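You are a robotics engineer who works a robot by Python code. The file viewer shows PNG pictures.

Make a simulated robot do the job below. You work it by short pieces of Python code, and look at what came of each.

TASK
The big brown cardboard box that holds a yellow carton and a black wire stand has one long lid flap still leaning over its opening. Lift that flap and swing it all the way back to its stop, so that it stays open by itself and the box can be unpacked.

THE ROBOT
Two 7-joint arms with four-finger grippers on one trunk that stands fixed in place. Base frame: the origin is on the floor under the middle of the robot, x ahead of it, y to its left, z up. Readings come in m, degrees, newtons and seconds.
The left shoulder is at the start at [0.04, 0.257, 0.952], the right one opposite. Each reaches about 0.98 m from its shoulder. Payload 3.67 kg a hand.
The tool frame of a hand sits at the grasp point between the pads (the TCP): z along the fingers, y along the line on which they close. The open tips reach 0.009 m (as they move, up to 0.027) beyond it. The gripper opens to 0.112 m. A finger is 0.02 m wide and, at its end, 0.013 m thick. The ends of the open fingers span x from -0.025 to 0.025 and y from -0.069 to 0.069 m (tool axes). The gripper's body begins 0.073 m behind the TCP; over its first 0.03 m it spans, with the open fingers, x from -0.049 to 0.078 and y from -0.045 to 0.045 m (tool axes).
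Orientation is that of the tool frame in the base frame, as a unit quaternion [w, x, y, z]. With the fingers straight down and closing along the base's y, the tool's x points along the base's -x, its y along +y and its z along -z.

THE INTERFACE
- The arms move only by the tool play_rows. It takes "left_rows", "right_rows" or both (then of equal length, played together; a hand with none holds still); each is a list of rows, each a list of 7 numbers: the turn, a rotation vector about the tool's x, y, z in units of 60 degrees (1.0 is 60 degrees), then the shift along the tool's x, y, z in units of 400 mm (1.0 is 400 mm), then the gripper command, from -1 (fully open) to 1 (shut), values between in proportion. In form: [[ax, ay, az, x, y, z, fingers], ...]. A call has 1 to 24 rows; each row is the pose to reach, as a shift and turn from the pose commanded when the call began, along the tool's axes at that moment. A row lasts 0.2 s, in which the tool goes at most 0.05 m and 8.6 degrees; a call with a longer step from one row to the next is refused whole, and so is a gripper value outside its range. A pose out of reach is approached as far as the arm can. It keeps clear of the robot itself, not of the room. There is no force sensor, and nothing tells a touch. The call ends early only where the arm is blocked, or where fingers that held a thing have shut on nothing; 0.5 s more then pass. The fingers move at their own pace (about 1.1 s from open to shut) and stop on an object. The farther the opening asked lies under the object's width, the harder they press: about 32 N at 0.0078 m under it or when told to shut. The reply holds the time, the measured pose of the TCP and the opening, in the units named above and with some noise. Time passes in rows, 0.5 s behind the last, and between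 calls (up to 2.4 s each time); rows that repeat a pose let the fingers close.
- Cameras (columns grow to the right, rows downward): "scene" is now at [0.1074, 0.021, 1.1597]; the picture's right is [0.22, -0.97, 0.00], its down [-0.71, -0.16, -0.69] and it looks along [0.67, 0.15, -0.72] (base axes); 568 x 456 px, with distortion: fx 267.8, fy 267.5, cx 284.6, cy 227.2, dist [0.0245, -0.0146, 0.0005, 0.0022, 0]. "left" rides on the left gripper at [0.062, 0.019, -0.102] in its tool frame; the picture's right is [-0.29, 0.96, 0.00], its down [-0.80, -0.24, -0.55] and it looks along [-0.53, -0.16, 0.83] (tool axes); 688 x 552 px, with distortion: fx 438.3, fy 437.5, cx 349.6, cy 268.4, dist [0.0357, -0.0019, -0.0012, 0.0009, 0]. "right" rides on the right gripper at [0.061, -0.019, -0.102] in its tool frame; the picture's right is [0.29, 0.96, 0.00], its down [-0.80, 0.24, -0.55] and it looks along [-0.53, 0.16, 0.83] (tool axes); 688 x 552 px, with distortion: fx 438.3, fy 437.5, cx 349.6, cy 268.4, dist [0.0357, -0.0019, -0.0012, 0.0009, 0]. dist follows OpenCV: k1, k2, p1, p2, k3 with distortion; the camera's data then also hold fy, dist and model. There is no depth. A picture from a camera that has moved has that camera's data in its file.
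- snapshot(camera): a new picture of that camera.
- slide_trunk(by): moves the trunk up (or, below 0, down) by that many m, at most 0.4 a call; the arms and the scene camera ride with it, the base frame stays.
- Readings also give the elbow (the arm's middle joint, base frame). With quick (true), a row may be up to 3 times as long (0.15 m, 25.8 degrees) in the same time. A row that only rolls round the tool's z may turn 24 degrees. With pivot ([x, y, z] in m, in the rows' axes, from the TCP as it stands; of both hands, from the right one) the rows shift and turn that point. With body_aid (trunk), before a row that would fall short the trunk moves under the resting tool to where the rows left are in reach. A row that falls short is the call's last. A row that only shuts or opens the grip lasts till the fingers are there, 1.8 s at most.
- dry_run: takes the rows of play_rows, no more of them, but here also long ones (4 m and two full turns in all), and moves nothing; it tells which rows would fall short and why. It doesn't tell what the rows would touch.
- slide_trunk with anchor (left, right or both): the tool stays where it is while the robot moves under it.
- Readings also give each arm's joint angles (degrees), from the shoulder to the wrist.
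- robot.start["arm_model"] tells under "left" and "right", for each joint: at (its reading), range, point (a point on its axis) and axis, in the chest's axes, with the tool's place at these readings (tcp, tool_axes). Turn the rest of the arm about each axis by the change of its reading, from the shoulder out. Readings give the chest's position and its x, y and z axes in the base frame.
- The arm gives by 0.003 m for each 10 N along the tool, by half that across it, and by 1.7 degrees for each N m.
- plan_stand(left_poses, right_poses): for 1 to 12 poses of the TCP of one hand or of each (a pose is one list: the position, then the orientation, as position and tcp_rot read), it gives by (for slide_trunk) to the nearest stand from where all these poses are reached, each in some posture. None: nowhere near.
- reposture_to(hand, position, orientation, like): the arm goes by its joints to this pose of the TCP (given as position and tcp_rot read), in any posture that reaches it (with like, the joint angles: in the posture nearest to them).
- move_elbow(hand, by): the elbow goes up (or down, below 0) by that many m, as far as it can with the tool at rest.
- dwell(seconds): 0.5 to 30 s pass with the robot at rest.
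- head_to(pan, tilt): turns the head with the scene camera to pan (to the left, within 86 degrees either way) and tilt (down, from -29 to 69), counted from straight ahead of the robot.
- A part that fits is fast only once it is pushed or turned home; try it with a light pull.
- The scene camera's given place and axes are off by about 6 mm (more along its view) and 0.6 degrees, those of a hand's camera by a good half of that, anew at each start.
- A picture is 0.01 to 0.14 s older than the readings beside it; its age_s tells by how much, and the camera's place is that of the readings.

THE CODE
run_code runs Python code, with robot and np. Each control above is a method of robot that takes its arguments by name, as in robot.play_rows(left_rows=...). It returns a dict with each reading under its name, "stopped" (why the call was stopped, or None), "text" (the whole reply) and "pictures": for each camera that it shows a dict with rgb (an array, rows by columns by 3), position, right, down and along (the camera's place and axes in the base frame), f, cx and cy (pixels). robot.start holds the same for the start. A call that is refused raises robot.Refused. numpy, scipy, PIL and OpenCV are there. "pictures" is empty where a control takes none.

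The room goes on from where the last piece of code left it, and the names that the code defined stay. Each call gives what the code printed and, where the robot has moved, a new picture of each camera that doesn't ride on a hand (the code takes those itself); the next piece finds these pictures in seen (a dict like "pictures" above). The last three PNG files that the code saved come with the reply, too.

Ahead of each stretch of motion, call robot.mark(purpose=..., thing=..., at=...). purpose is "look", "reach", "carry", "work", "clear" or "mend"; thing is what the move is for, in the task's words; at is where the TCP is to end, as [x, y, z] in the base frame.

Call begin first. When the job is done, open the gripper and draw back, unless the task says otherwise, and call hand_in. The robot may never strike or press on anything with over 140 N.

Request:
begin()

```text
The code runs in /workdir/runs/start0.
clock: 0.0
left_position: [0.4816, 0.5104, 0.8742]
left_tcp_rot: [-0.001, 0.0, 1.0, 0.0]
left_grip_width: 0.112
left_joint angles: [58.1, 79.1, -34.0, 101.5, 88.9, -115.0, 19.3]
left_elbow: [0.1246, 0.597, 0.9304]
right_position: [0.5067, -0.0182, 0.8923]
right_tcp_rot: [-0.001, 0.001, 1.0, -0.001]
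right_grip_width: 0.1119
right_joint angles: [86.4, 21.8, -63.5, 97.5, 89.7, -115.3, 74.8]
right_elbow: [0.3763, -0.3584, 0.945]
trunk travel left (down, up): [-0.074, 0.44]
chest position: [0.0035, 0.0024, 0.9518]
chest axes: [[1.0, 0.0, -0.0043], [0.0, 1.0, -0.0019], [0.0043, 0.0019, 1.0]]
head pan, tilt: [12.9, 46.1]
at 0 s; pictures: scene
```

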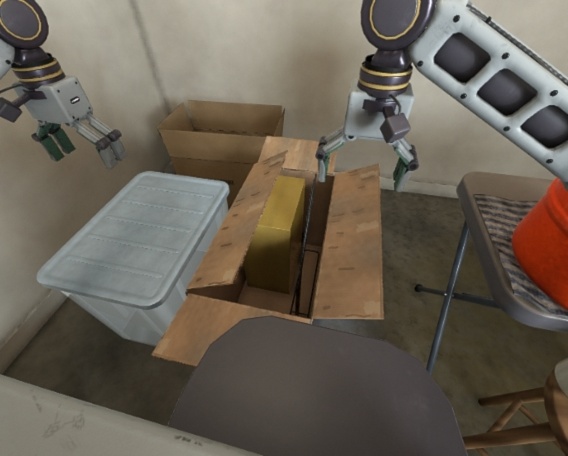

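```python
from PIL import Image
import cv2
print(robot.start.keys())
print(robot.start['text'])
print(robot.start['arm_model'])
P={}
for c in ['scene','left','right']:
    r=robot.snapshot(camera=c)
    p=r['pictures'][c]; P[c]=p
    print(c,{k:v for k,v in p.items() if k!='rgb'})
    im=Image.fromarray(p['rgb']); im=im.resize((im.width*2,im.height*2),Image.LANCZOS); im.save(f'{c}0.png')
```

```text
dict_keys(['stopped', 'text', 'clock', 'left_position', 'left_tcp_rot', 'left_grip_width', 'left_joint angles', 'left_elbow', 'right_position', 'right_tcp_rot', 'right_grip_width', 'right_joint angles', 'right_elbow', 'trunk travel left (down, up)', 'chest position', 'chest axes', 'head pan, tilt', 'pictures', 'arm_model'])
clock: 0.0
left_position: [0.4816, 0.5104, 0.8742]
left_tcp_rot: [-0.001, 0.0, 1.0, 0.0]
left_grip_width: 0.112
left_joint angles: [58.1, 79.1, -34.0, 101.5, 88.9, -115.0, 19.3]
left_elbow: [0.1246, 0.597, 0.9304]
right_position: [0.5067, -0.0182, 0.8923]
right_tcp_rot: [-0.001, 0.001, 1.0, -0.001]
right_grip_width: 0.1119
right_joint angles: [86.4, 21.8, -63.5, 97.5, 89.7, -115.3, 74.8]
right_elbow: [0.3763, -0.3584, 0.945]
trunk travel left (down, up): [-0.074, 0.44]
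chest position: [0.0035, 0.0024, 0.9518]
chest axes: [[1.0, 0.0, -0.0043], [0.0, 1.0, -0.0019], [0.0043, 0.0019, 1.0]]
head pan, tilt: [12.9, 46.1]
{'left': {'at': [58.13, 79.1, -34.0, 101.49, 88.9, -115.05, 19.25], 'range': [[-66.0, 170.0], [-23.0, 147.0], [-147.0, 147.0], [2.0, 144.0], [-164.0, 164.0], [-115.0, 115.0], [-172.0, 172.0]], 'point': [[0.0359, 0.1793, 0.0014], [0.0359, 0.2547, 0.0016], [0.0529, 0.3583, -0.0087], [0.1217, 0.5965, -0.0191], [0.2415, 0.5886, 0.0353], [0.473, 0.507, 0.1518], [0.4734, 0.5072, 0.0968]], 'axis': [[0.0, -1.0, -0.0019], [0.5243, -0.0016, 0.8515], [-0.1611, -0.9821, 0.0973], [0.4, -0.1551, -0.9033], [-0.8521, 0.3001, -0.4289], [-0.3298, -0.944, -0.0052], [-0.0075, -0.003, 1.0]], 'slides': [False, False, False, False, False, False, False], 'tcp': [0.4747, 0.5077, -0.0697], 'tool_axes': [[-1.0, 0.0001, -0.0075], [0.0001, 1.0, 0.003], [0.0075, 0.003, -1.0]]}, 'right': {'at': [86.45, 21.81, -63.53, 97.53, 89.72, -115.26, 74.85], 'range': [[-66.0, 170.0], [-23.0, 147.0], [-147.0, 147.0], [2.0, 144.0], [-164.0, 164.0], [-115.0, 115.0], [-172.0, 172.0]], 'point': [[0.0359, -0.1829, 0.0007], [0.0359, -0.2583, 0.0006], [0.1336, -0.2975, -0.0051], [0.3732, -0.362, -0.0047], [0.4343, -0.259, 0.0505], [0.4976, -0.0221, 0.1676], [0.498, -0.022, 0.1126]], 'axis': [[0.0, -1.0, -0.0019], [-0.0577, 0.0019, -0.9983], [0.9269, -0.3714, -0.0542], [-0.1137, -0.4156, 0.9024], [0.2331, 0.8718, 0.4309], [0.9652, -0.2614, 0.0067], [0.0077, 0.0028, -1.0]], 'slides': [False, False, False, False, False, False, False], 'tcp': [0.4993, -0.0215, -0.0539], 'tool_axes': [[-1.0, 0.0, -0.0077], [0.0, 1.0, 0.0028], [0.0077, 0.0028, -1.0]]}}
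scene {'position': array([0.1074, 0.021 , 1.1597]), 'right': array([ 2.228e-01, -9.749e-01,  9.000e-04]), 'down': array([-0.7051, -0.1618, -0.6904]), 'along': array([ 0.6732,  0.1532, -0.7234]), 'f': 267.8, 'cx': 284.6, 'cy': 227.2, 'fy': 267.5, 'dist': array([ 0.0245, -0.0146,  0.0005,  0.0022,  0.    ]), 'model': 'radial', 'age_s': 0.024}
left {'position': array([0.4215, 0.5304, 0.9765]), 'right': array([2.907e-01, 9.569e-01, 2.000e-04]), 'down': array([ 0.796 , -0.242 ,  0.5548]), 'along': array([ 0.5308, -0.1612, -0.832 ]), 'f': 438.3, 'cx': 349.6, 'cy': 268.4, 'fy': 437.5, 'dist': array([ 0.0357, -0.0019, -0.0012,  0.0009,  0.    ]), 'model': 'radial', 'age_s': 0.034}
right {'position': array([ 0.4463, -0.0367,  0.9954]), 'right': array([-0.2868,  0.958 , -0.0011]), 'down': array([0.7985, 0.2397, 0.5521]), 'along': array([ 0.5293,  0.1574, -0.8338]), 'f': 438.3, 'cx': 349.6, 'cy': 268.4, 'fy': 437.5, 'dist': array([ 0.0357, -0.0019, -0.0012,  0.0009,  0.    ]), 'model': 'radial', 'age_s': 0.033}
at 0 s; pictures: scene0.png, left0.png, right0.png
```

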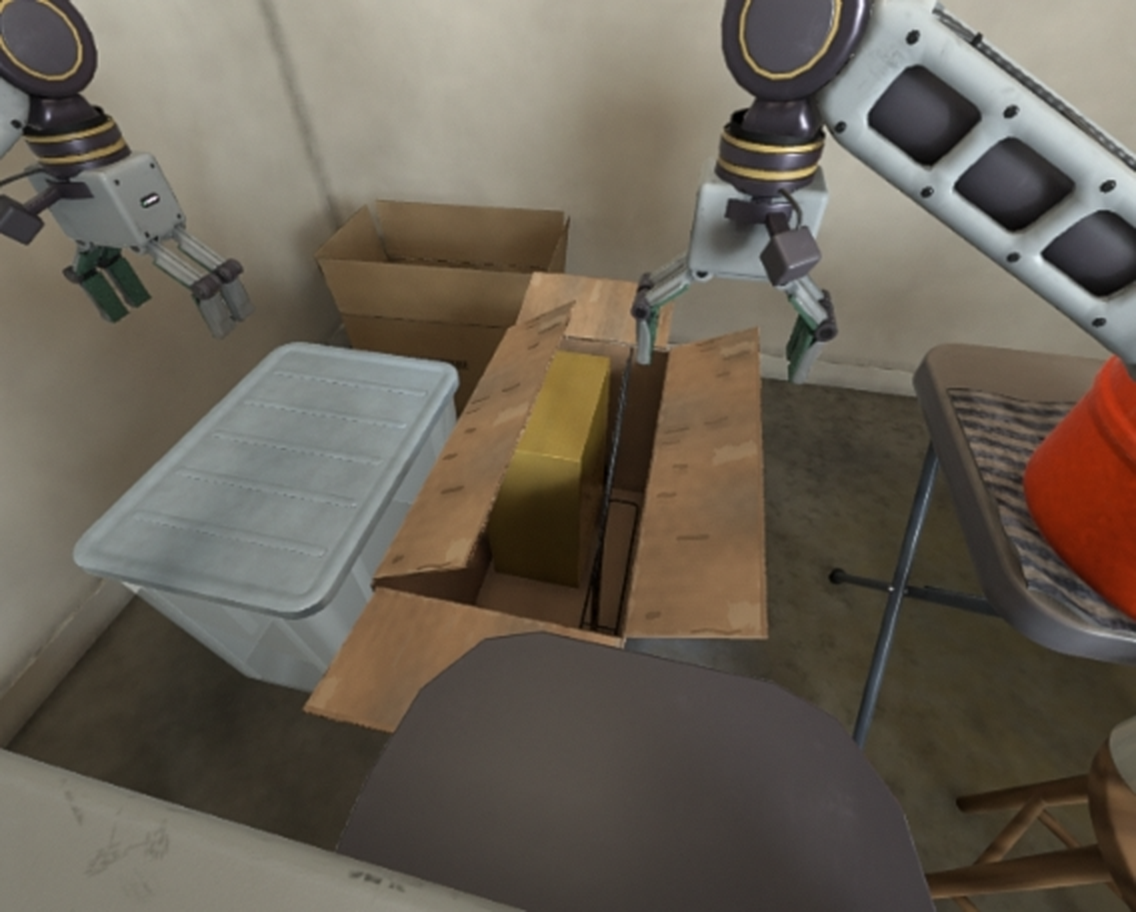

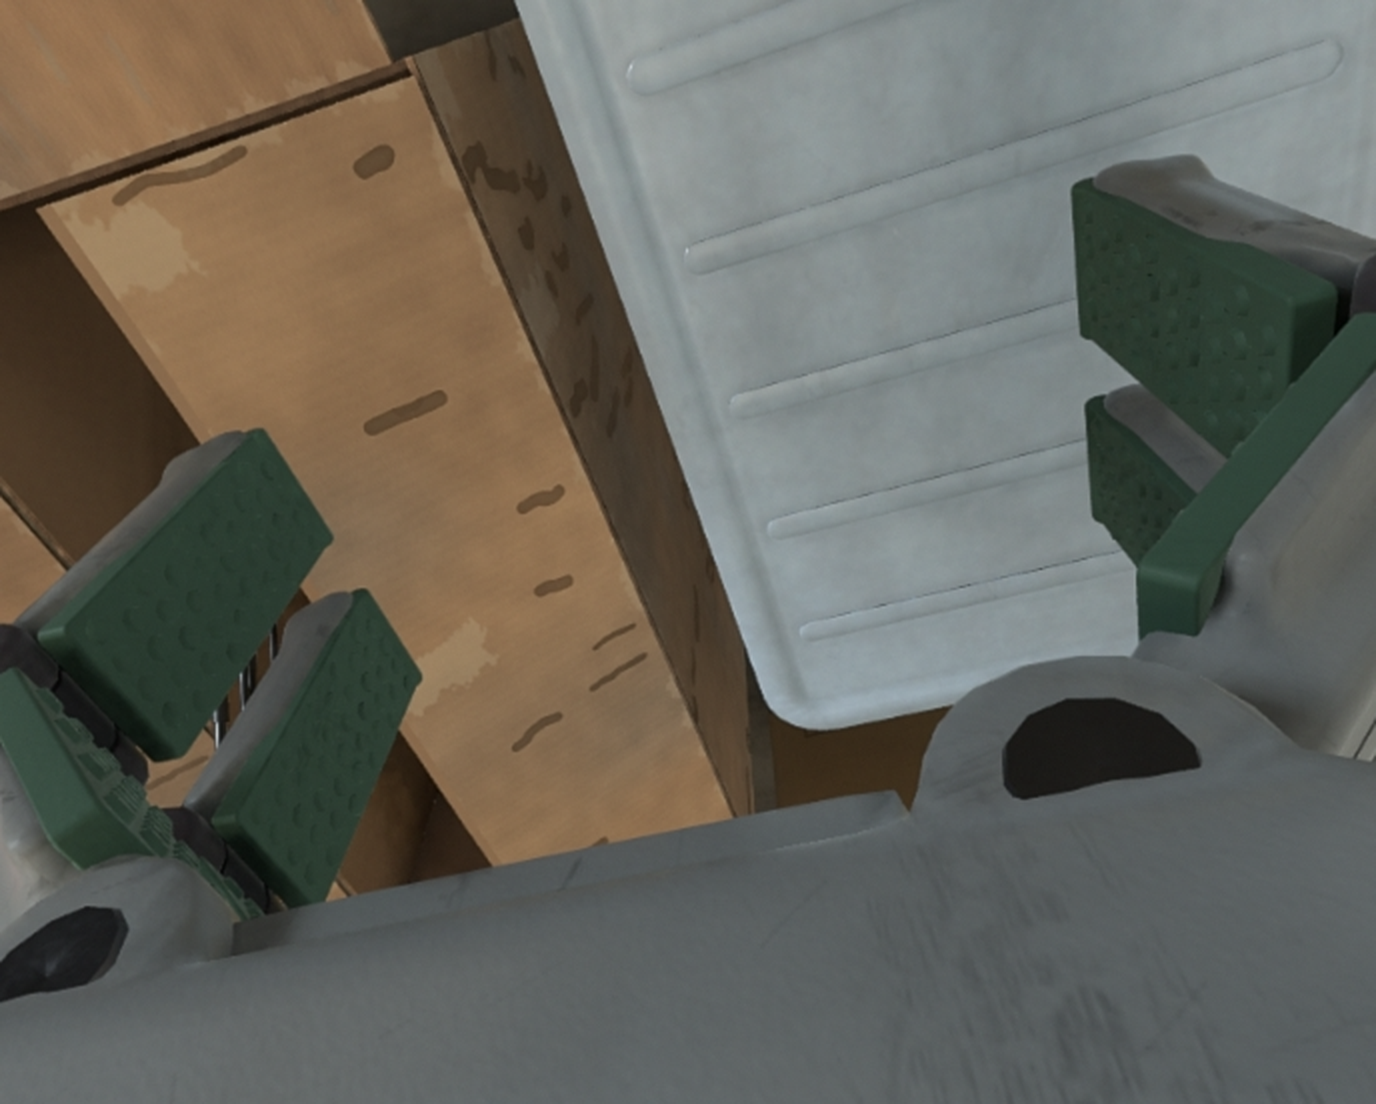

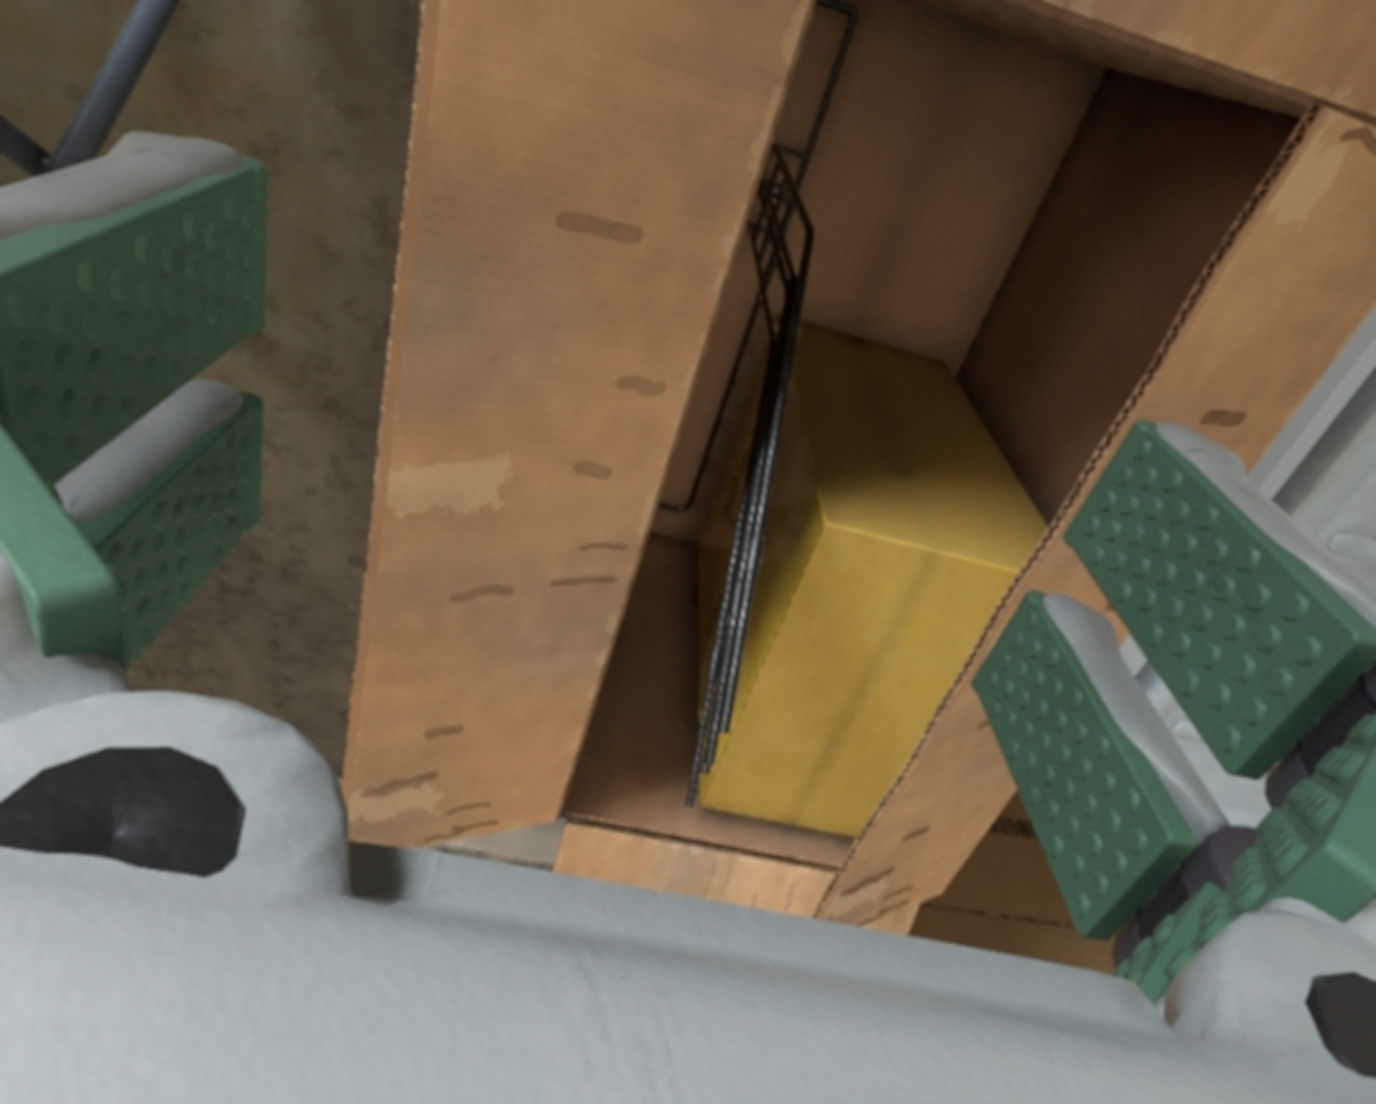

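```python
from PIL import ImageDraw
def crop(p,box,s,name,step=10,gam=1.0):
    a=p['rgb']
    if gam!=1: a=(255*(a/255.)**gam).astype(np.uint8)
    im=Image.fromarray(a).crop(box); im=im.resize((im.width*s,im.height*s),Image.BICUBIC)
    d=ImageDraw.Draw(im)
    for x in range((box[0]//step+1)*step,box[2],step):
        X=(x-box[0]+.5)*s; d.line([X,0,X,8],fill='cyan'); d.text((X+2,8),str(x),fill='cyan')
    for y in range((box[1]//step+1)*step,box[3],step):
        Y=(y-box[1]+.5)*s; d.line([0,Y,8,Y],fill='cyan'); d.text((10,Y-5),str(y),fill='cyan')
    im.save(name)
crop(P['scene'],(140,230,330,380),7,'a.png',gam=.75)
crop(P['scene'],(210,120,400,260),7,'b.png',gam=.75)
```

```text
at 0 s; pictures: a.png, b.png
```

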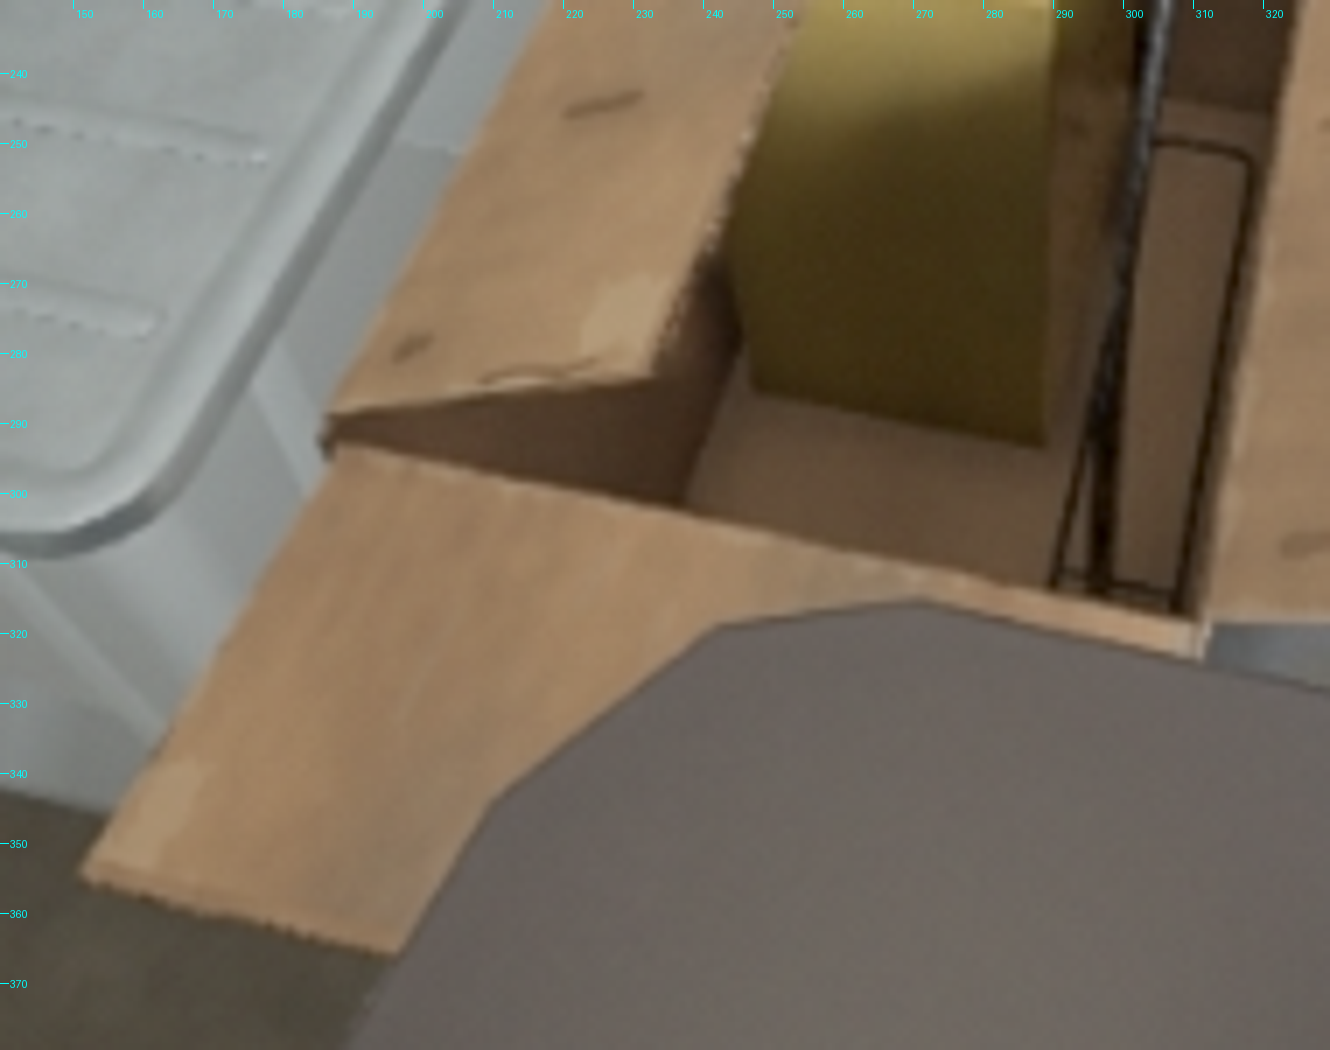

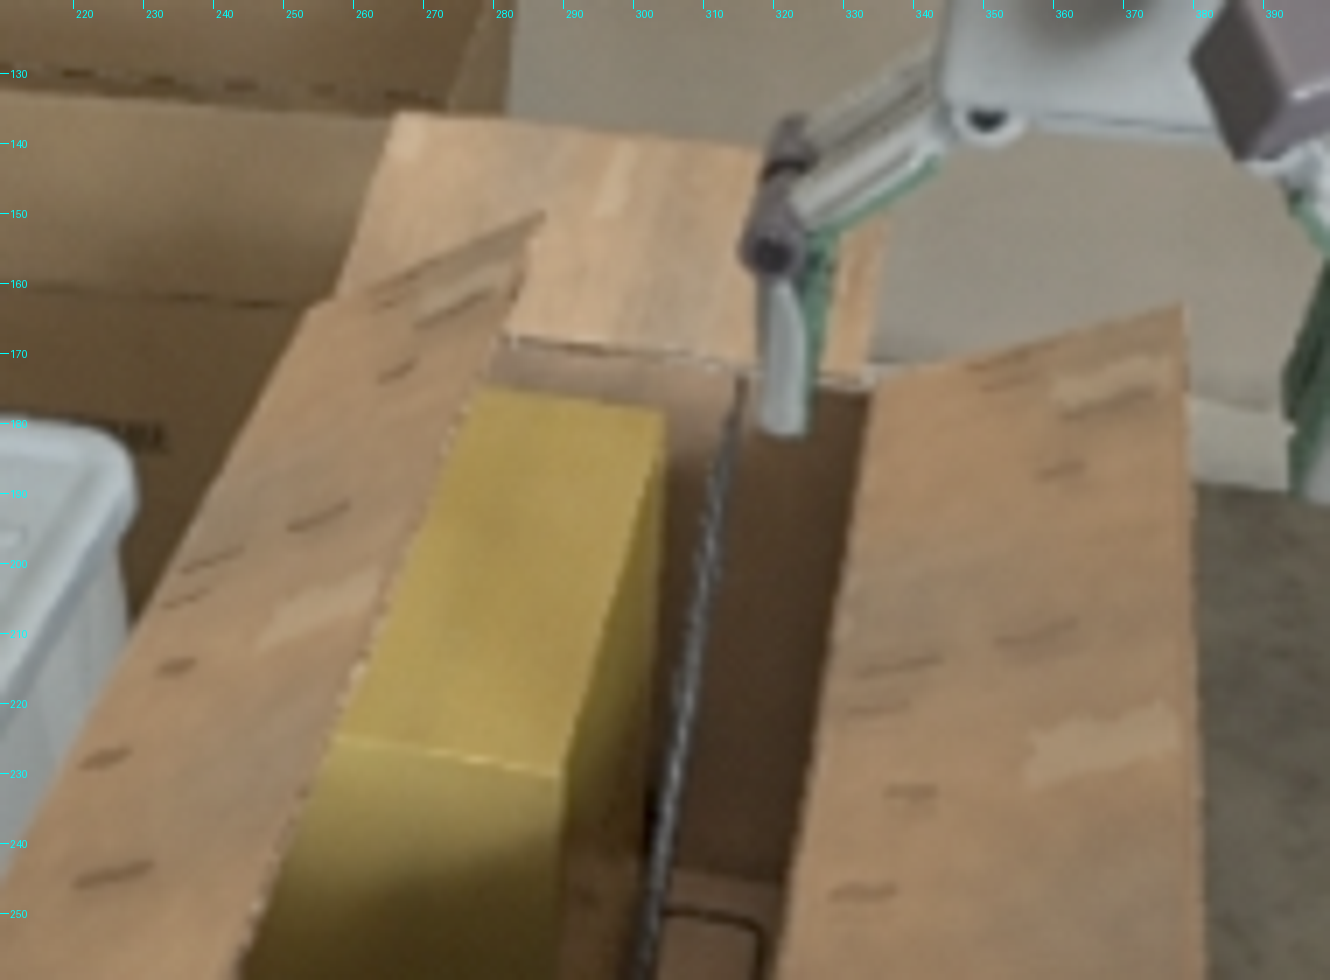

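```python
def ray(p,uv):
    K=np.array([[p['f'],0,p['cx']],[0,p['fy'],p['cy']],[0,0,1.]])
    n=cv2.undistortPoints(np.array([[uv]],float),K,np.array(p['dist']))[0,0]
    d=n[0]*np.array(p['right'])+n[1]*np.array(p['down'])+np.array(p['along'])
    return np.array(p['position']),d/np.linalg.norm(d)
def proj(p,X):
    X=np.atleast_2d(X)-p['position']
    c=np.stack([X@p['right'],X@p['down'],X@p['along']],1)
    K=np.array([[p['f'],0,p['cx']],[0,p['fy'],p['cy']],[0,0,1.]])
    return cv2.projectPoints(c,np.zeros(3),np.zeros(3),K,np.array(p['dist']))[0][:,0]
def tri(obs):
    A=np.zeros((3,3));b=np.zeros(3);rs=[]
    for p,uv in obs:
        o,d=ray(p,uv);M=np.eye(3)-np.outer(d,d);A+=M;b+=M@o;rs.append((o,M))
    X=np.linalg.solve(A,b)
    return X,[round(float(np.linalg.norm(M@(X-o))),4) for o,M in rs]
def onz(p,uv,z):
    o,d=ray(p,uv);return o+d*(z-o[2])/d[2]
np.set_printoptions(precision=4,suppress=True)
S,L,R=P['scene'],P['left'],P['right']
h=lambda x,y:((x+.5)/2-.5,(y+.5)/2-.5)
F={
'flap near tip':[(S,(232.5,283.5)),(L,h(37,210)),(R,h(1318,106))],
'flap near hinge':[(S,(186,288.5)),(L,h(413,75))],
'mark1':[(S,(198.3,279.2)),(L,h(374,162))],
'mark2':[(S,(225.6,244.5)),(L,h(405,413)),(R,h(1223,417))],
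'mark3':[(S,(224.5,228)),(L,h(541,499))],
'mark4':[(S,(234.7,214.7)),(L,h(553,586))],
'mark5':[(S,(255,193.3)),(L,h(537,731))],
'mark6':[(S,(266.3,172.6)),(R,h(915,834))],
'yel near right':[(S,(289.7,230)),(R,h(826,524))],
'yel far right':[(S,(304.3,178.5)),(R,h(702,805))],
'rflap far tip':[(S,(378.7,162.7)),(R,h(349,838))],
'rflap far hinge':[(S,(334,174)),(R,h(563,817))],
'rflap mark':[(S,(333,247)),(R,h(640,385))],
'rflap mark2':[(S,(339.8,232.6)),(R,h(592,470))],
'rflap mark3':[(S,(357.5,210)),(R,h(481,594))],
'rflap mark4':[(S,h(692,537)),(R,h(598,227))],
'bin rib1':[(S,(162,276)),(L,h(630,75))],
'bin rib2':[(S,(177.5,251.5)),(L,h(687,260))],
'yel bot near right':[(S,(288.7,293.3)),(R,h(803,322))],
'yel bot near left':[(S,(247,285)),(R,h(945,364))],
}
T={}
for k,v in F.items():
    T[k],e=tri(v);print(k,T[k],e)
```

```text
flap near tip [0.4295 0.2287 0.5778] [0.0011, 0.0019, 0.0024]
flap near hinge [0.4322 0.381  0.492 ] [0.0012, 0.0012]
mark1 [0.4594 0.351  0.5101] [0.0, 0.0]
mark2 [0.5765 0.3125 0.5347] [0.0016, 0.0011, 0.0021]
mark3 [0.6635 0.3538 0.5097] [0.0002, 0.0002]
mark4 [0.7232 0.3387 0.5184] [0.0006, 0.0006]
mark5 [0.8181 0.2924 0.5464] [0.0006, 0.0006]
mark6 [0.942  0.2844 0.5539] [0.0006, 0.0006]
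yel near right [0.7481 0.1482 0.4612] [0.0001, 0.0001]
yel far right [1.0753 0.1528 0.4529] [0.0007, 0.0007]
rflap far tip [ 0.8622 -0.1008  0.7024] [0.0001, 0.0001]
rflap far hinge [1.0791 0.028  0.4929] [0.0001, 0.0001]
rflap mark [ 0.6597 -0.0091  0.5125] [0.0013, 0.0013]
rflap mark2 [ 0.7212 -0.024   0.5174] [0.0011, 0.0011]
rflap mark3 [ 0.8221 -0.0731  0.5364] [0.0015, 0.0015]
rflap mark4 [ 0.573  -0.0516  0.5328] [0.0021, 0.0021]
bin rib1 [0.4637 0.4805 0.4749] [0.0012, 0.0012]
bin rib2 [0.5594 0.4808 0.4752] [0.0009, 0.0009]
yel bot near right [0.7261 0.1524 0.0721] [0.0127, 0.0127]
yel bot near left [0.7509 0.3561 0.0132] [0.0002, 0.0002]
at 0 s; pictures: none, as the robot has not moved
```

```python
def onax(p,uv,i,v):
    o,d=ray(p,uv);return o+d*(v-o[i])/d[i]
print('hinge near',onz(S,(186,288.5),.492),'far',onz(S,(253.7,164),.492))
for uv in [(413,75),(500,275),(600,525),(730,818)]: print('L hinge',onz(L,h(*uv),.492))
for uv in [(37,210),(195,440),(400,730),(492,865)]: print('L edge',onz(L,h(*uv),.579))
for uv in [(1318,106),(1190,310),(1020,578),(822,915)]: print('R edge',onz(R,h(*uv),.579))
print('S edge far',onz(S,(287.5,149.7),.579))
print('r hinge near',onz(S,(312,318),.492),'far',onz(S,(334,174),.492))
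print('r tip near',onax(S,(383.3,318.5),0,.43),'far',onax(S,(378.7,162.7),0,1.08), onax(R,h(349,838),0,1.08))
print('near flap tip',onax(S,(151,354.5),1,.375),'hinge',onax(S,(187.5,293.3),1,.375))
print('far flap tip',onax(S,(266.3,136),1,.375))
for uv in [(520,10),(640,350),(765,700)]: print('bin edge',onz(L,h(*uv),.47))
print('bin',[onz(S,h(*uv),.475) for uv in [(78,555),(290,345),(455,365),(310,605)]])
print('wall foot',onz(S,h(5,748),0),onz(S,h(135,600),0))
print('wire',tri([(S,(315.3,173.5)),(R,h(692,806))]))
crop(R,(320,0,560,300),4,'a.png',step=20,gam=.7)
crop(L,(0,0,300,200),4,'b.png',step=20,gam=.8)
crop(S,(270,160,400,340),6,'c.png',gam=.7)
```

```text
hinge near [0.4333 0.3805 0.492 ] far [1.077  0.3831 0.492 ]
L hinge [0.4312 0.3816 0.492 ]
L hinge [0.5321 0.3817 0.492 ]
L hinge [0.7022 0.3766 0.492 ]
L hinge [1.0104 0.3781 0.492 ]
L edge [0.4312 0.2305 0.579 ]
L edge [0.5452 0.2277 0.579 ]
L edge [0.7609 0.2282 0.579 ]
L edge [0.9039 0.2271 0.579 ]
R edge [0.4272 0.2285 0.579 ]
R edge [0.5177 0.2296 0.579 ]
R edge [0.6843 0.2293 0.579 ]
R edge [1.0268 0.2373 0.579 ]
S edge far [1.0827 0.2313 0.579 ]
r hinge near [0.4266 0.0206 0.492 ] far [1.0802 0.0279 0.492 ]
r tip near [ 0.43   -0.1403  0.5611] far [ 1.08   -0.1358  0.5705] [ 1.08   -0.1344  0.549 ]
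near flap tip [0.2521 0.375  0.497 ] hinge [0.4254 0.375  0.4811]
far flap tip [1.2632 0.375  0.5308]
bin edge [0.4213 0.4383 0.47  ]
bin edge [0.6032 0.4374 0.47  ]
bin edge [0.9081 0.4366 0.47  ]
bin [array([0.3796, 0.8359, 0.475 ]), array([0.9321, 0.8371, 0.475 ]), array([0.9457, 0.4595, 0.475 ]), array([0.3828, 0.4538, 0.475 ])]
wall foot [0.1628 1.173  0.    ] [0.4943 1.1645 0.    ]
wire (array([0.8904, 0.0903, 0.6148]), [0.0004, 0.0004])
at 0 s; pictures: a.png, b.png, c.png
```

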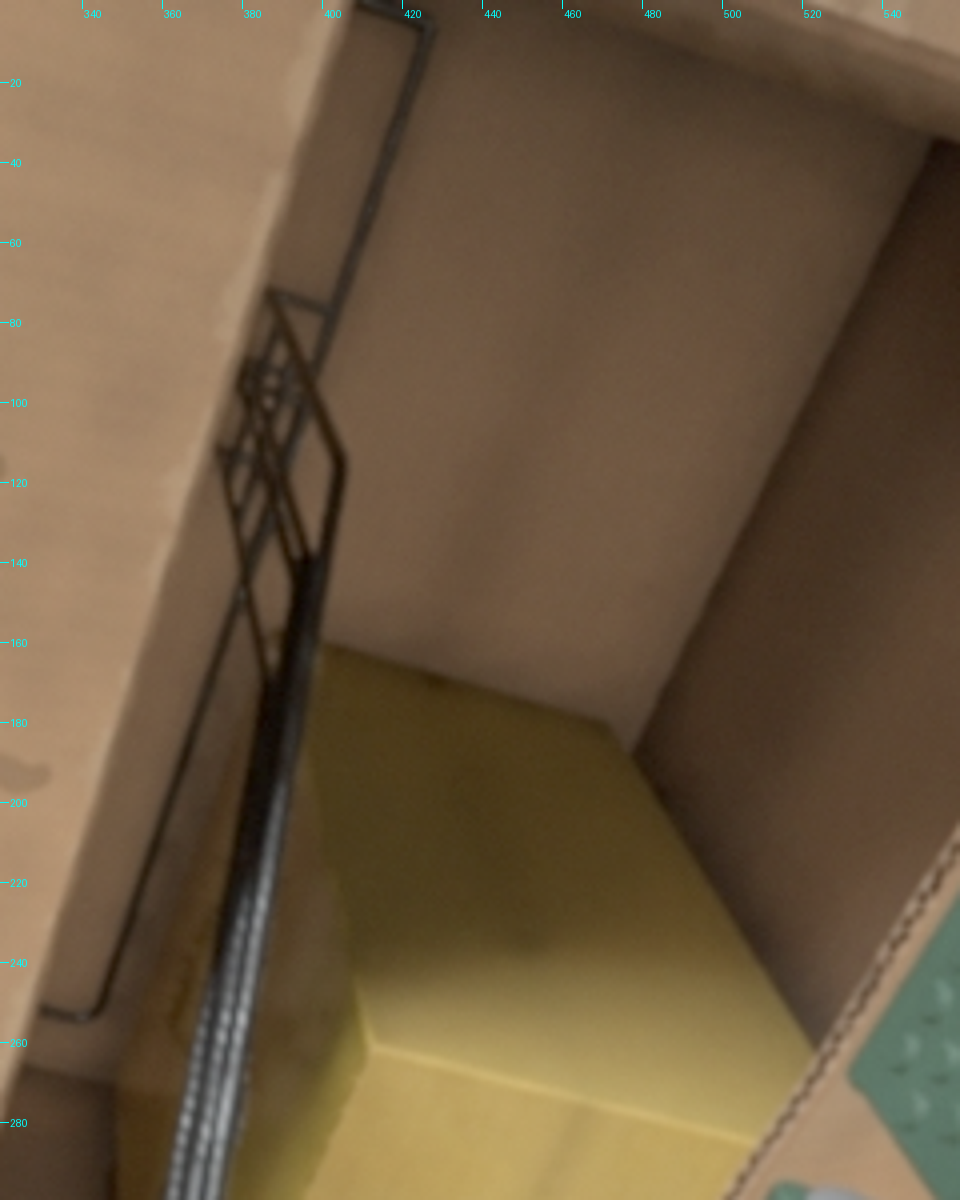

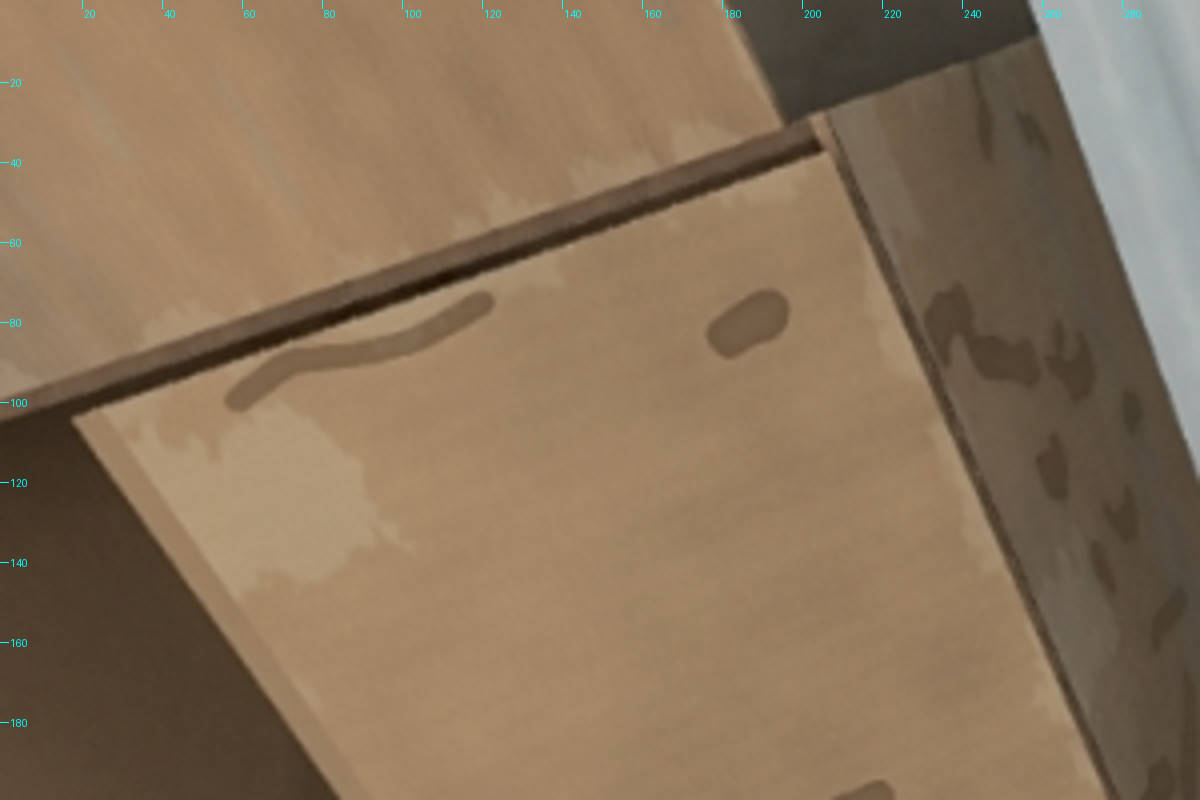

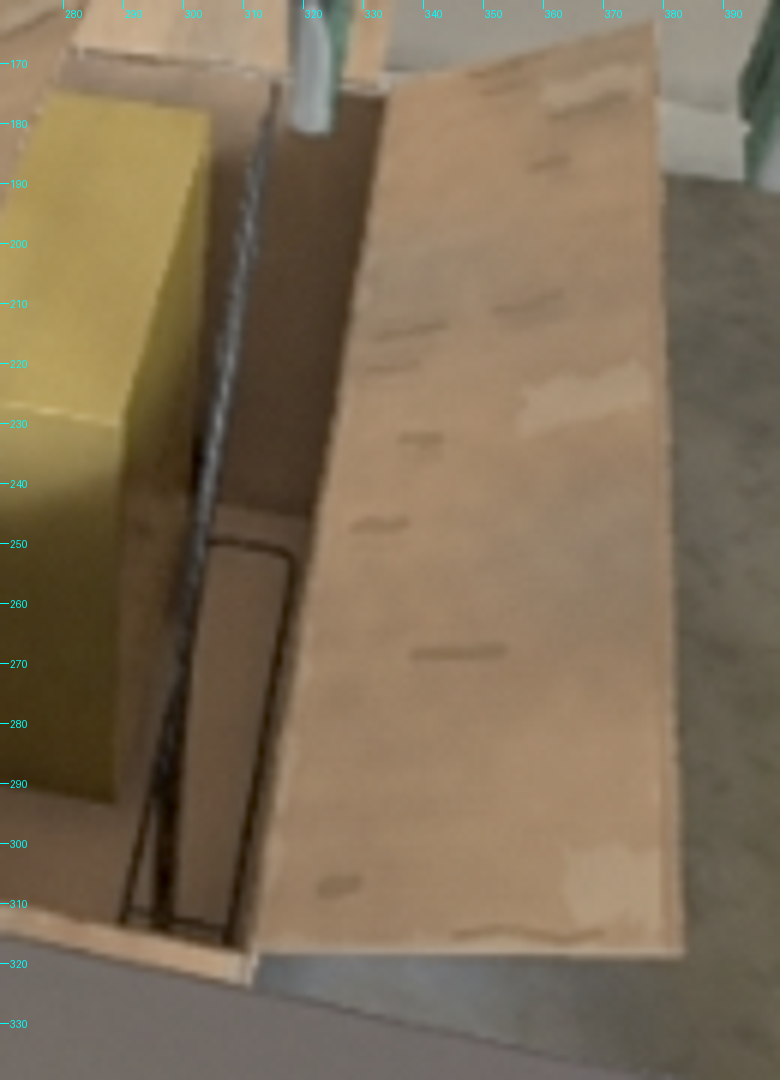

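```python
from scipy.spatial.transform import Rotation as Rot, Slerp
# wire top line: intersect planes from R, S, L
def plane(p,a,b):
    o,d1=ray(p,a);_,d2=ray(p,b);n=np.cross(d1,d2);return o,n/np.linalg.norm(n)
def onplane(p,uv,pl):
    o,d=ray(p,uv);return o+d*((pl[0]-o)@pl[1])/(d@pl[1])
plR=plane(R,h(765,450),h(715,720)); plS=plane(S,(315,175),(299,280))
for uv in [(272,640),(245,690),(220,720)]: print(onplane(L,h(*uv),plR),onplane(L,h(*uv),plS))
def q2R(q): return Rot.from_quat([q[1],q[2],q[3],q[0]])
def R2q(r):
    q=r.as_quat();return [q[3],q[0],q[1],q[2]]
R0=q2R([0,0,1,0])
def ori(phi,pitch=0,yaw=0):
    # phi: fingers lean to +y ; pitch: fingers lean to +x
    return Rot.from_euler('z',yaw,degrees=True)*Rot.from_euler('x',phi,degrees=True)*Rot.from_euler('y',-pitch,degrees=True)*R0
def rows(p0,r0,poses):
    out=[]
    for p,r,g in poses:
        out.append([*map(float,(r0.inv()*r).as_rotvec(degrees=True)/60),*map(float,r0.inv().apply(np.array(p)-p0)/.4),float(g)])
    return out
p0=np.array(robot.start['left_position']);r0=q2R(robot.start['left_tcp_rot'])
H=np.array([0.379,0.490])
def tippos(th,rad,x): return np.array([x,H[0]-rad*np.cos(np.radians(th)),H[1]+rad*np.sin(np.radians(th))])
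for pitch in (0,15,25):
  for X in (0.6,0.66):
    ps=[]
    for th,phi in [(18,45),(40,48),(65,45),(90,40),(120,25),(150,10)]:
        r=ori(phi,pitch);ps.append((tippos(th,.145,X)-.027*r.apply([0,0,1]),r,1))
    d=robot.dry_run(left_rows=rows(p0,r0,ps));print(pitch,X,d['text'])
print(ori(45,15).as_matrix())
```

```text
[0.7449 0.0931 0.4627] [0.7481 0.0888 0.4576]
[0.7521 0.0877 0.5079] [0.7527 0.0869 0.5071]
[0.7512 0.0832 0.537 ] [0.7496 0.0854 0.5392]
0 0.6 every row is in reach
0 0.66 every row is in reach
15 0.6 every row is in reach
15 0.66 every row is in reach
25 0.6 every row is in reach
25 0.66 every row is in reach
[[-0.9659  0.      0.2588]
 [ 0.183   0.7071  0.683 ]
 [-0.183   0.7071 -0.683 ]]
at 0 s; pictures: scene
```

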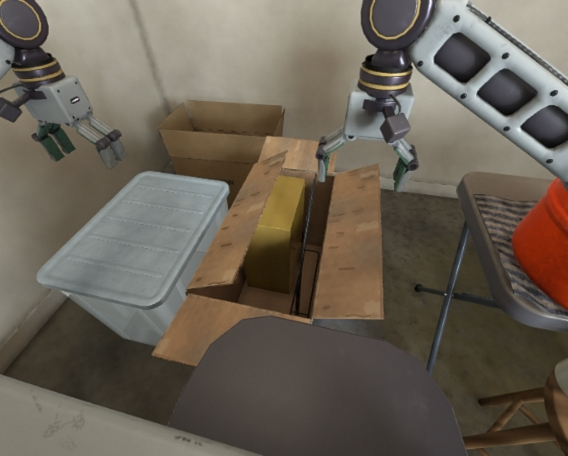

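```python
for uv in [(405,115),(397,140),(388,170),(385,220),h(745,580),h(727,732),h(708,772),h(692,806),(387,73),(427,7),(343,253)]:
    print(uv,onax(R,uv,1,.087),onax(R,uv,1,.08))
crop(R,(300,220,440,440),5,'a.png',step=20,gam=.8)
crop(L,(60,270,200,420),7,'b.png',step=20,gam=.7)
from scipy.interpolate import CubicSpline
X=0.61
TIP=.027
def tcp_of(tip,r): return np.array(tip)-TIP*r.apply([0,0,1])
# approach by tip waypoints (tip, phi, pitch)
W=np.array([[*(p0+[0,0,-TIP]),0,0],
 [0.53,0.385,0.77,6,6],
 [0.58,0.255,0.675,15,12],
 [0.60,0.192,0.605,26,15],
 [0.605,0.195,0.56,36,15]])
s=np.r_[0,np.cumsum(np.linalg.norm(np.diff(W[:,:3],axis=0),axis=1))];cs=CubicSpline(s/s[-1],W,bc_type='natural')
N=16
t=np.arange(1,N+1)/N; u=0.45*t+0.55*(3*t**2-2*t**3)
app=[]
for i,w in enumerate(cs(u)):
    r=ori(w[3],w[4]);p=tcp_of(w[:3],r);app.append((p,r,min(1,-1+2*(i+1)/7)))
    wr=p-.2215*r.apply([0,0,1])
    print(w[:3],w[3:].round(),'wrist',wr,'to right finger',np.linalg.norm(wr-np.array([.507,.051,np.clip(wr[2],.883,1.15)])).round(3), 'step',np.linalg.norm(p-(app[-2][0] if i else p0)).round(3))
print(robot.dry_run(left_rows=rows(p0,r0,app))['text'])
```

```text
(405, 115) [0.5834 0.087  0.3415] [0.5756 0.08   0.3785]
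(397, 140) [0.6185 0.087  0.349 ] [0.6088 0.08   0.3856]
(388, 170) [0.6611 0.087  0.3629] [0.6489 0.08   0.3987]
(385, 220) [0.6946 0.087  0.4637] [0.6806 0.08   0.4938]
(372.25, 289.75) [0.7595 0.087  0.5388] [0.7418 0.08   0.5646]
(363.25, 365.75) [0.8054 0.087  0.6295] [0.785  0.08   0.6502]
(353.75, 385.75) [0.8435 0.087  0.6274] [0.821  0.08   0.6482]
(345.75, 402.75) [0.8782 0.087  0.6257] [0.8538 0.08   0.6466]
(387, 73) [ 0.5882  0.087  -0.0137] [0.5801 0.08   0.0434]
(427, 7) [0.4529 0.087  0.2111] [0.4525 0.08   0.2555]
(343, 253) [0.9111 0.087  0.2109] [0.8848 0.08   0.2553]
[0.4866 0.4972 0.8394] [1. 1.] wrist [0.4838 0.4946 1.0879] to right finger 0.444 step 0.016
[0.4932 0.4796 0.8291] [1. 1.] wrist [0.4867 0.4736 1.0774] to right finger 0.423 step 0.022
[0.5012 0.4584 0.8164] [2. 3.] wrist [0.4903 0.4482 1.0645] to right finger 0.398 step 0.026
[0.5104 0.4344 0.8019] [3. 4.] wrist [0.4945 0.4194 1.0494] to right finger 0.369 step 0.03
[0.5205 0.4085 0.7855] [5. 5.] wrist [0.4993 0.388  1.0323] to right finger 0.337 step 0.033
[0.5314 0.3816 0.7677] [6. 6.] wrist [0.5047 0.355  1.0133] to right finger 0.304 step 0.035
[0.5427 0.3543 0.7485] [8. 7.] wrist [0.5106 0.321  0.9927] to right finger 0.27 step 0.036
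[0.5541 0.3268 0.7283] [10.  9.] wrist [0.5165 0.286  0.9705] to right finger 0.235 step 0.037
[0.5651 0.2987 0.7073] [12. 10.] wrist [0.522  0.2497 0.9471] to right finger 0.199 step 0.037
[0.5753 0.2699 0.6859] [14. 11.] wrist [0.5265 0.2118 0.9225] to right finger 0.162 step 0.038
[0.5843 0.2405 0.6644] [16. 13.] wrist [0.5298 0.1727 0.8972] to right finger 0.124 step 0.038
[0.5917 0.2145 0.6427] [19. 14.] wrist [0.5321 0.1351 0.8705] to right finger 0.089 step 0.036
[0.5973 0.1973 0.6202] [23. 15.] wrist [0.5342 0.1033 0.8414] to right finger 0.072 step 0.03
[0.6011 0.1911 0.5974] [28. 15.] wrist [0.5365 0.0799 0.81  ] to right finger 0.084 step 0.025
[0.6034 0.1923 0.5764] [32. 15.] wrist [0.5388 0.0642 0.7793] to right finger 0.109 step 0.022
[0.605 0.195 0.56 ] [36. 15.] wrist [0.5407 0.0539 0.7542] to right finger 0.133 step 0.017
every row is in reach
at 0 s; pictures: scene, a.png, b.png
```

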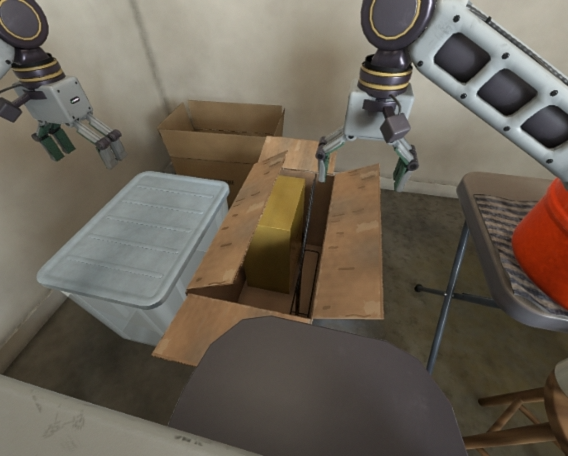

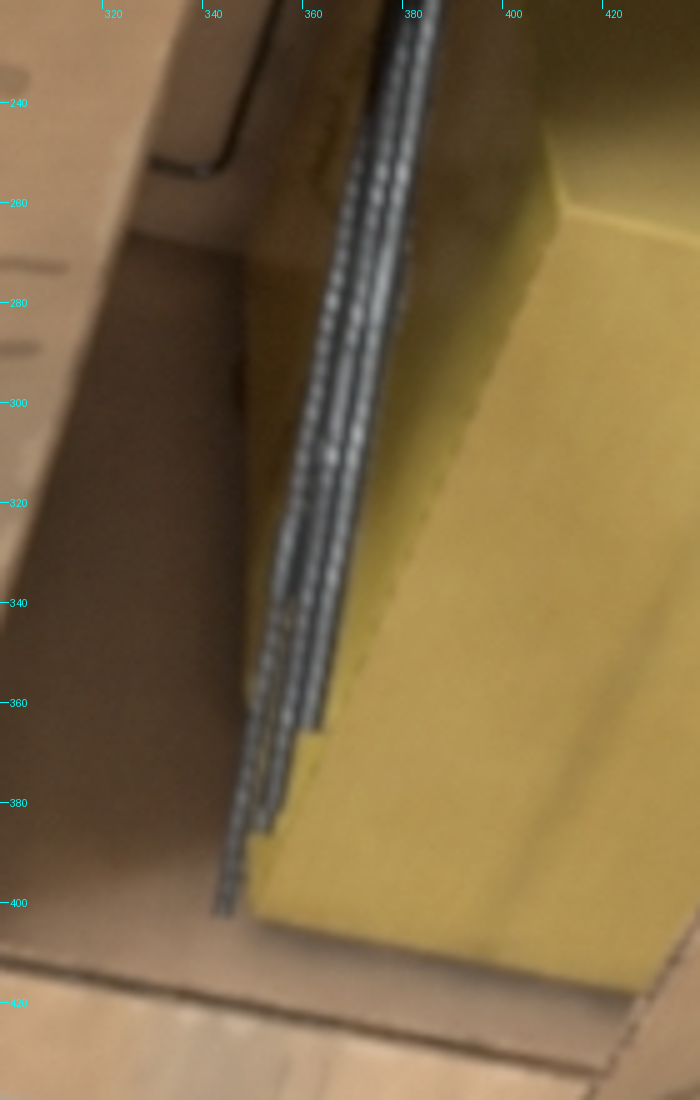

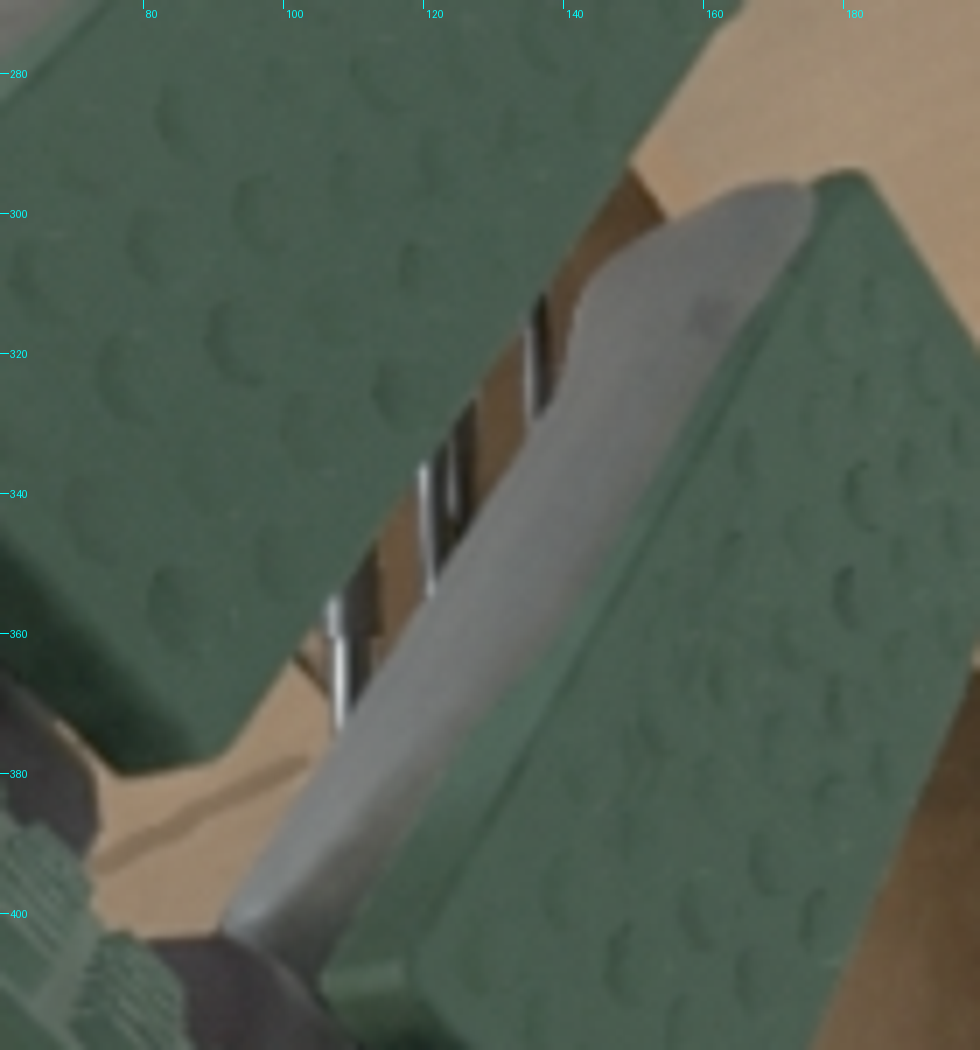

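```python
X=0.63;PIT=6
def spline_path(W,N,ease=.55):
    W=np.array(W,float)
    s=np.r_[0,np.cumsum(np.linalg.norm(np.diff(W[:,:3],axis=0),axis=1))];cs=CubicSpline(s/s[-1],W,bc_type='natural')
    t=np.arange(1,N+1)/N; u=(1-ease)*t+ease*(3*t**2-2*t**3)
    return cs(u)
W=[[*(p0+[0,0,-TIP]),0,0],
 [0.545,0.38,0.765,2,3],
 [0.60,0.255,0.675,7,5],
 [0.625,0.195,0.605,16,PIT],
 [X,0.200,0.555,29,PIT]]
app=[];cl=[]
for i,w in enumerate(spline_path(W,16)):
    r=ori(w[3],w[4]);p=tcp_of(w[:3],r);app.append((p,r,min(1,-1+2*(i+1)/7)))
    wr=p-.2215*r.apply([0,0,1])
    cl.append(np.linalg.norm(wr-np.array([np.clip(wr[0],.482,.532),.051,np.clip(wr[2],.883,1.15)])))
print(np.round(cl,3))
rw=rows(p0,r0,app)
d=robot.dry_run(left_rows=rw)['text'];print(d)
def shot(c,name):
    p=robot.snapshot(camera=c)['pictures'][c]
    im=Image.fromarray(p['rgb']);im.resize((im.width*2,im.height*2),Image.LANCZOS).save(name);return p
if min(cl)>.1 and 'every row' in d:
    robot.mark(purpose='reach',thing='long lid flap of the big brown cardboard box',at=[float(v) for v in app[-1][0]])
    res=robot.play_rows(left_rows=rw);print(res['text'])
    pc,rc=app[-1][:2];print('cmd',pc,R2q(rc))
    L1=shot('left','a.png');R1=shot('right','b.png');S1=shot('scene','c.png')
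```

```text
[0.446 0.428 0.406 0.381 0.353 0.323 0.292 0.26  0.228 0.195 0.164 0.135
 0.114 0.109 0.12  0.136]
every row is in reach
clock: 4.5
left_position: [0.6284, 0.1841, 0.5812]
left_tcp_rot: [0.049, 0.013, 0.967, 0.25]
left_grip_width: 0.0
left_joint angles: [61.7, 25.0, -74.5, 80.8, 41.2, -107.2, 48.0]
left_elbow: [0.3348, 0.3788, 0.8015]
right_position: [0.5077, -0.0193, 0.8926]
right_tcp_rot: [-0.001, 0.001, 1.0, -0.001]
right_grip_width: 0.1119
right_joint angles: [86.5, 21.7, -63.6, 97.5, 89.7, -115.3, 75.0]
right_elbow: [0.3763, -0.3584, 0.945]
left joints allow a turn about the tool's z of: [230.0, -160.0]
trunk travel left (down, up): [-0.074, 0.44]
chest position: [0.0059, -0.0001, 0.9517]
chest axes: [[1.0, 0.0, -0.0052], [0.0, 1.0, -0.0003], [0.0052, 0.0003, 1.0]]
head pan, tilt: [12.9, 46.1]
cmd [0.6272 0.187  0.5785] [np.float64(0.05066893254353798), np.float64(0.01310387693630135), np.float64(0.9668208276845283), np.float64(0.25003686696073524)]
at 4 s; pictures: scene, a.png, b.png, c.png
```

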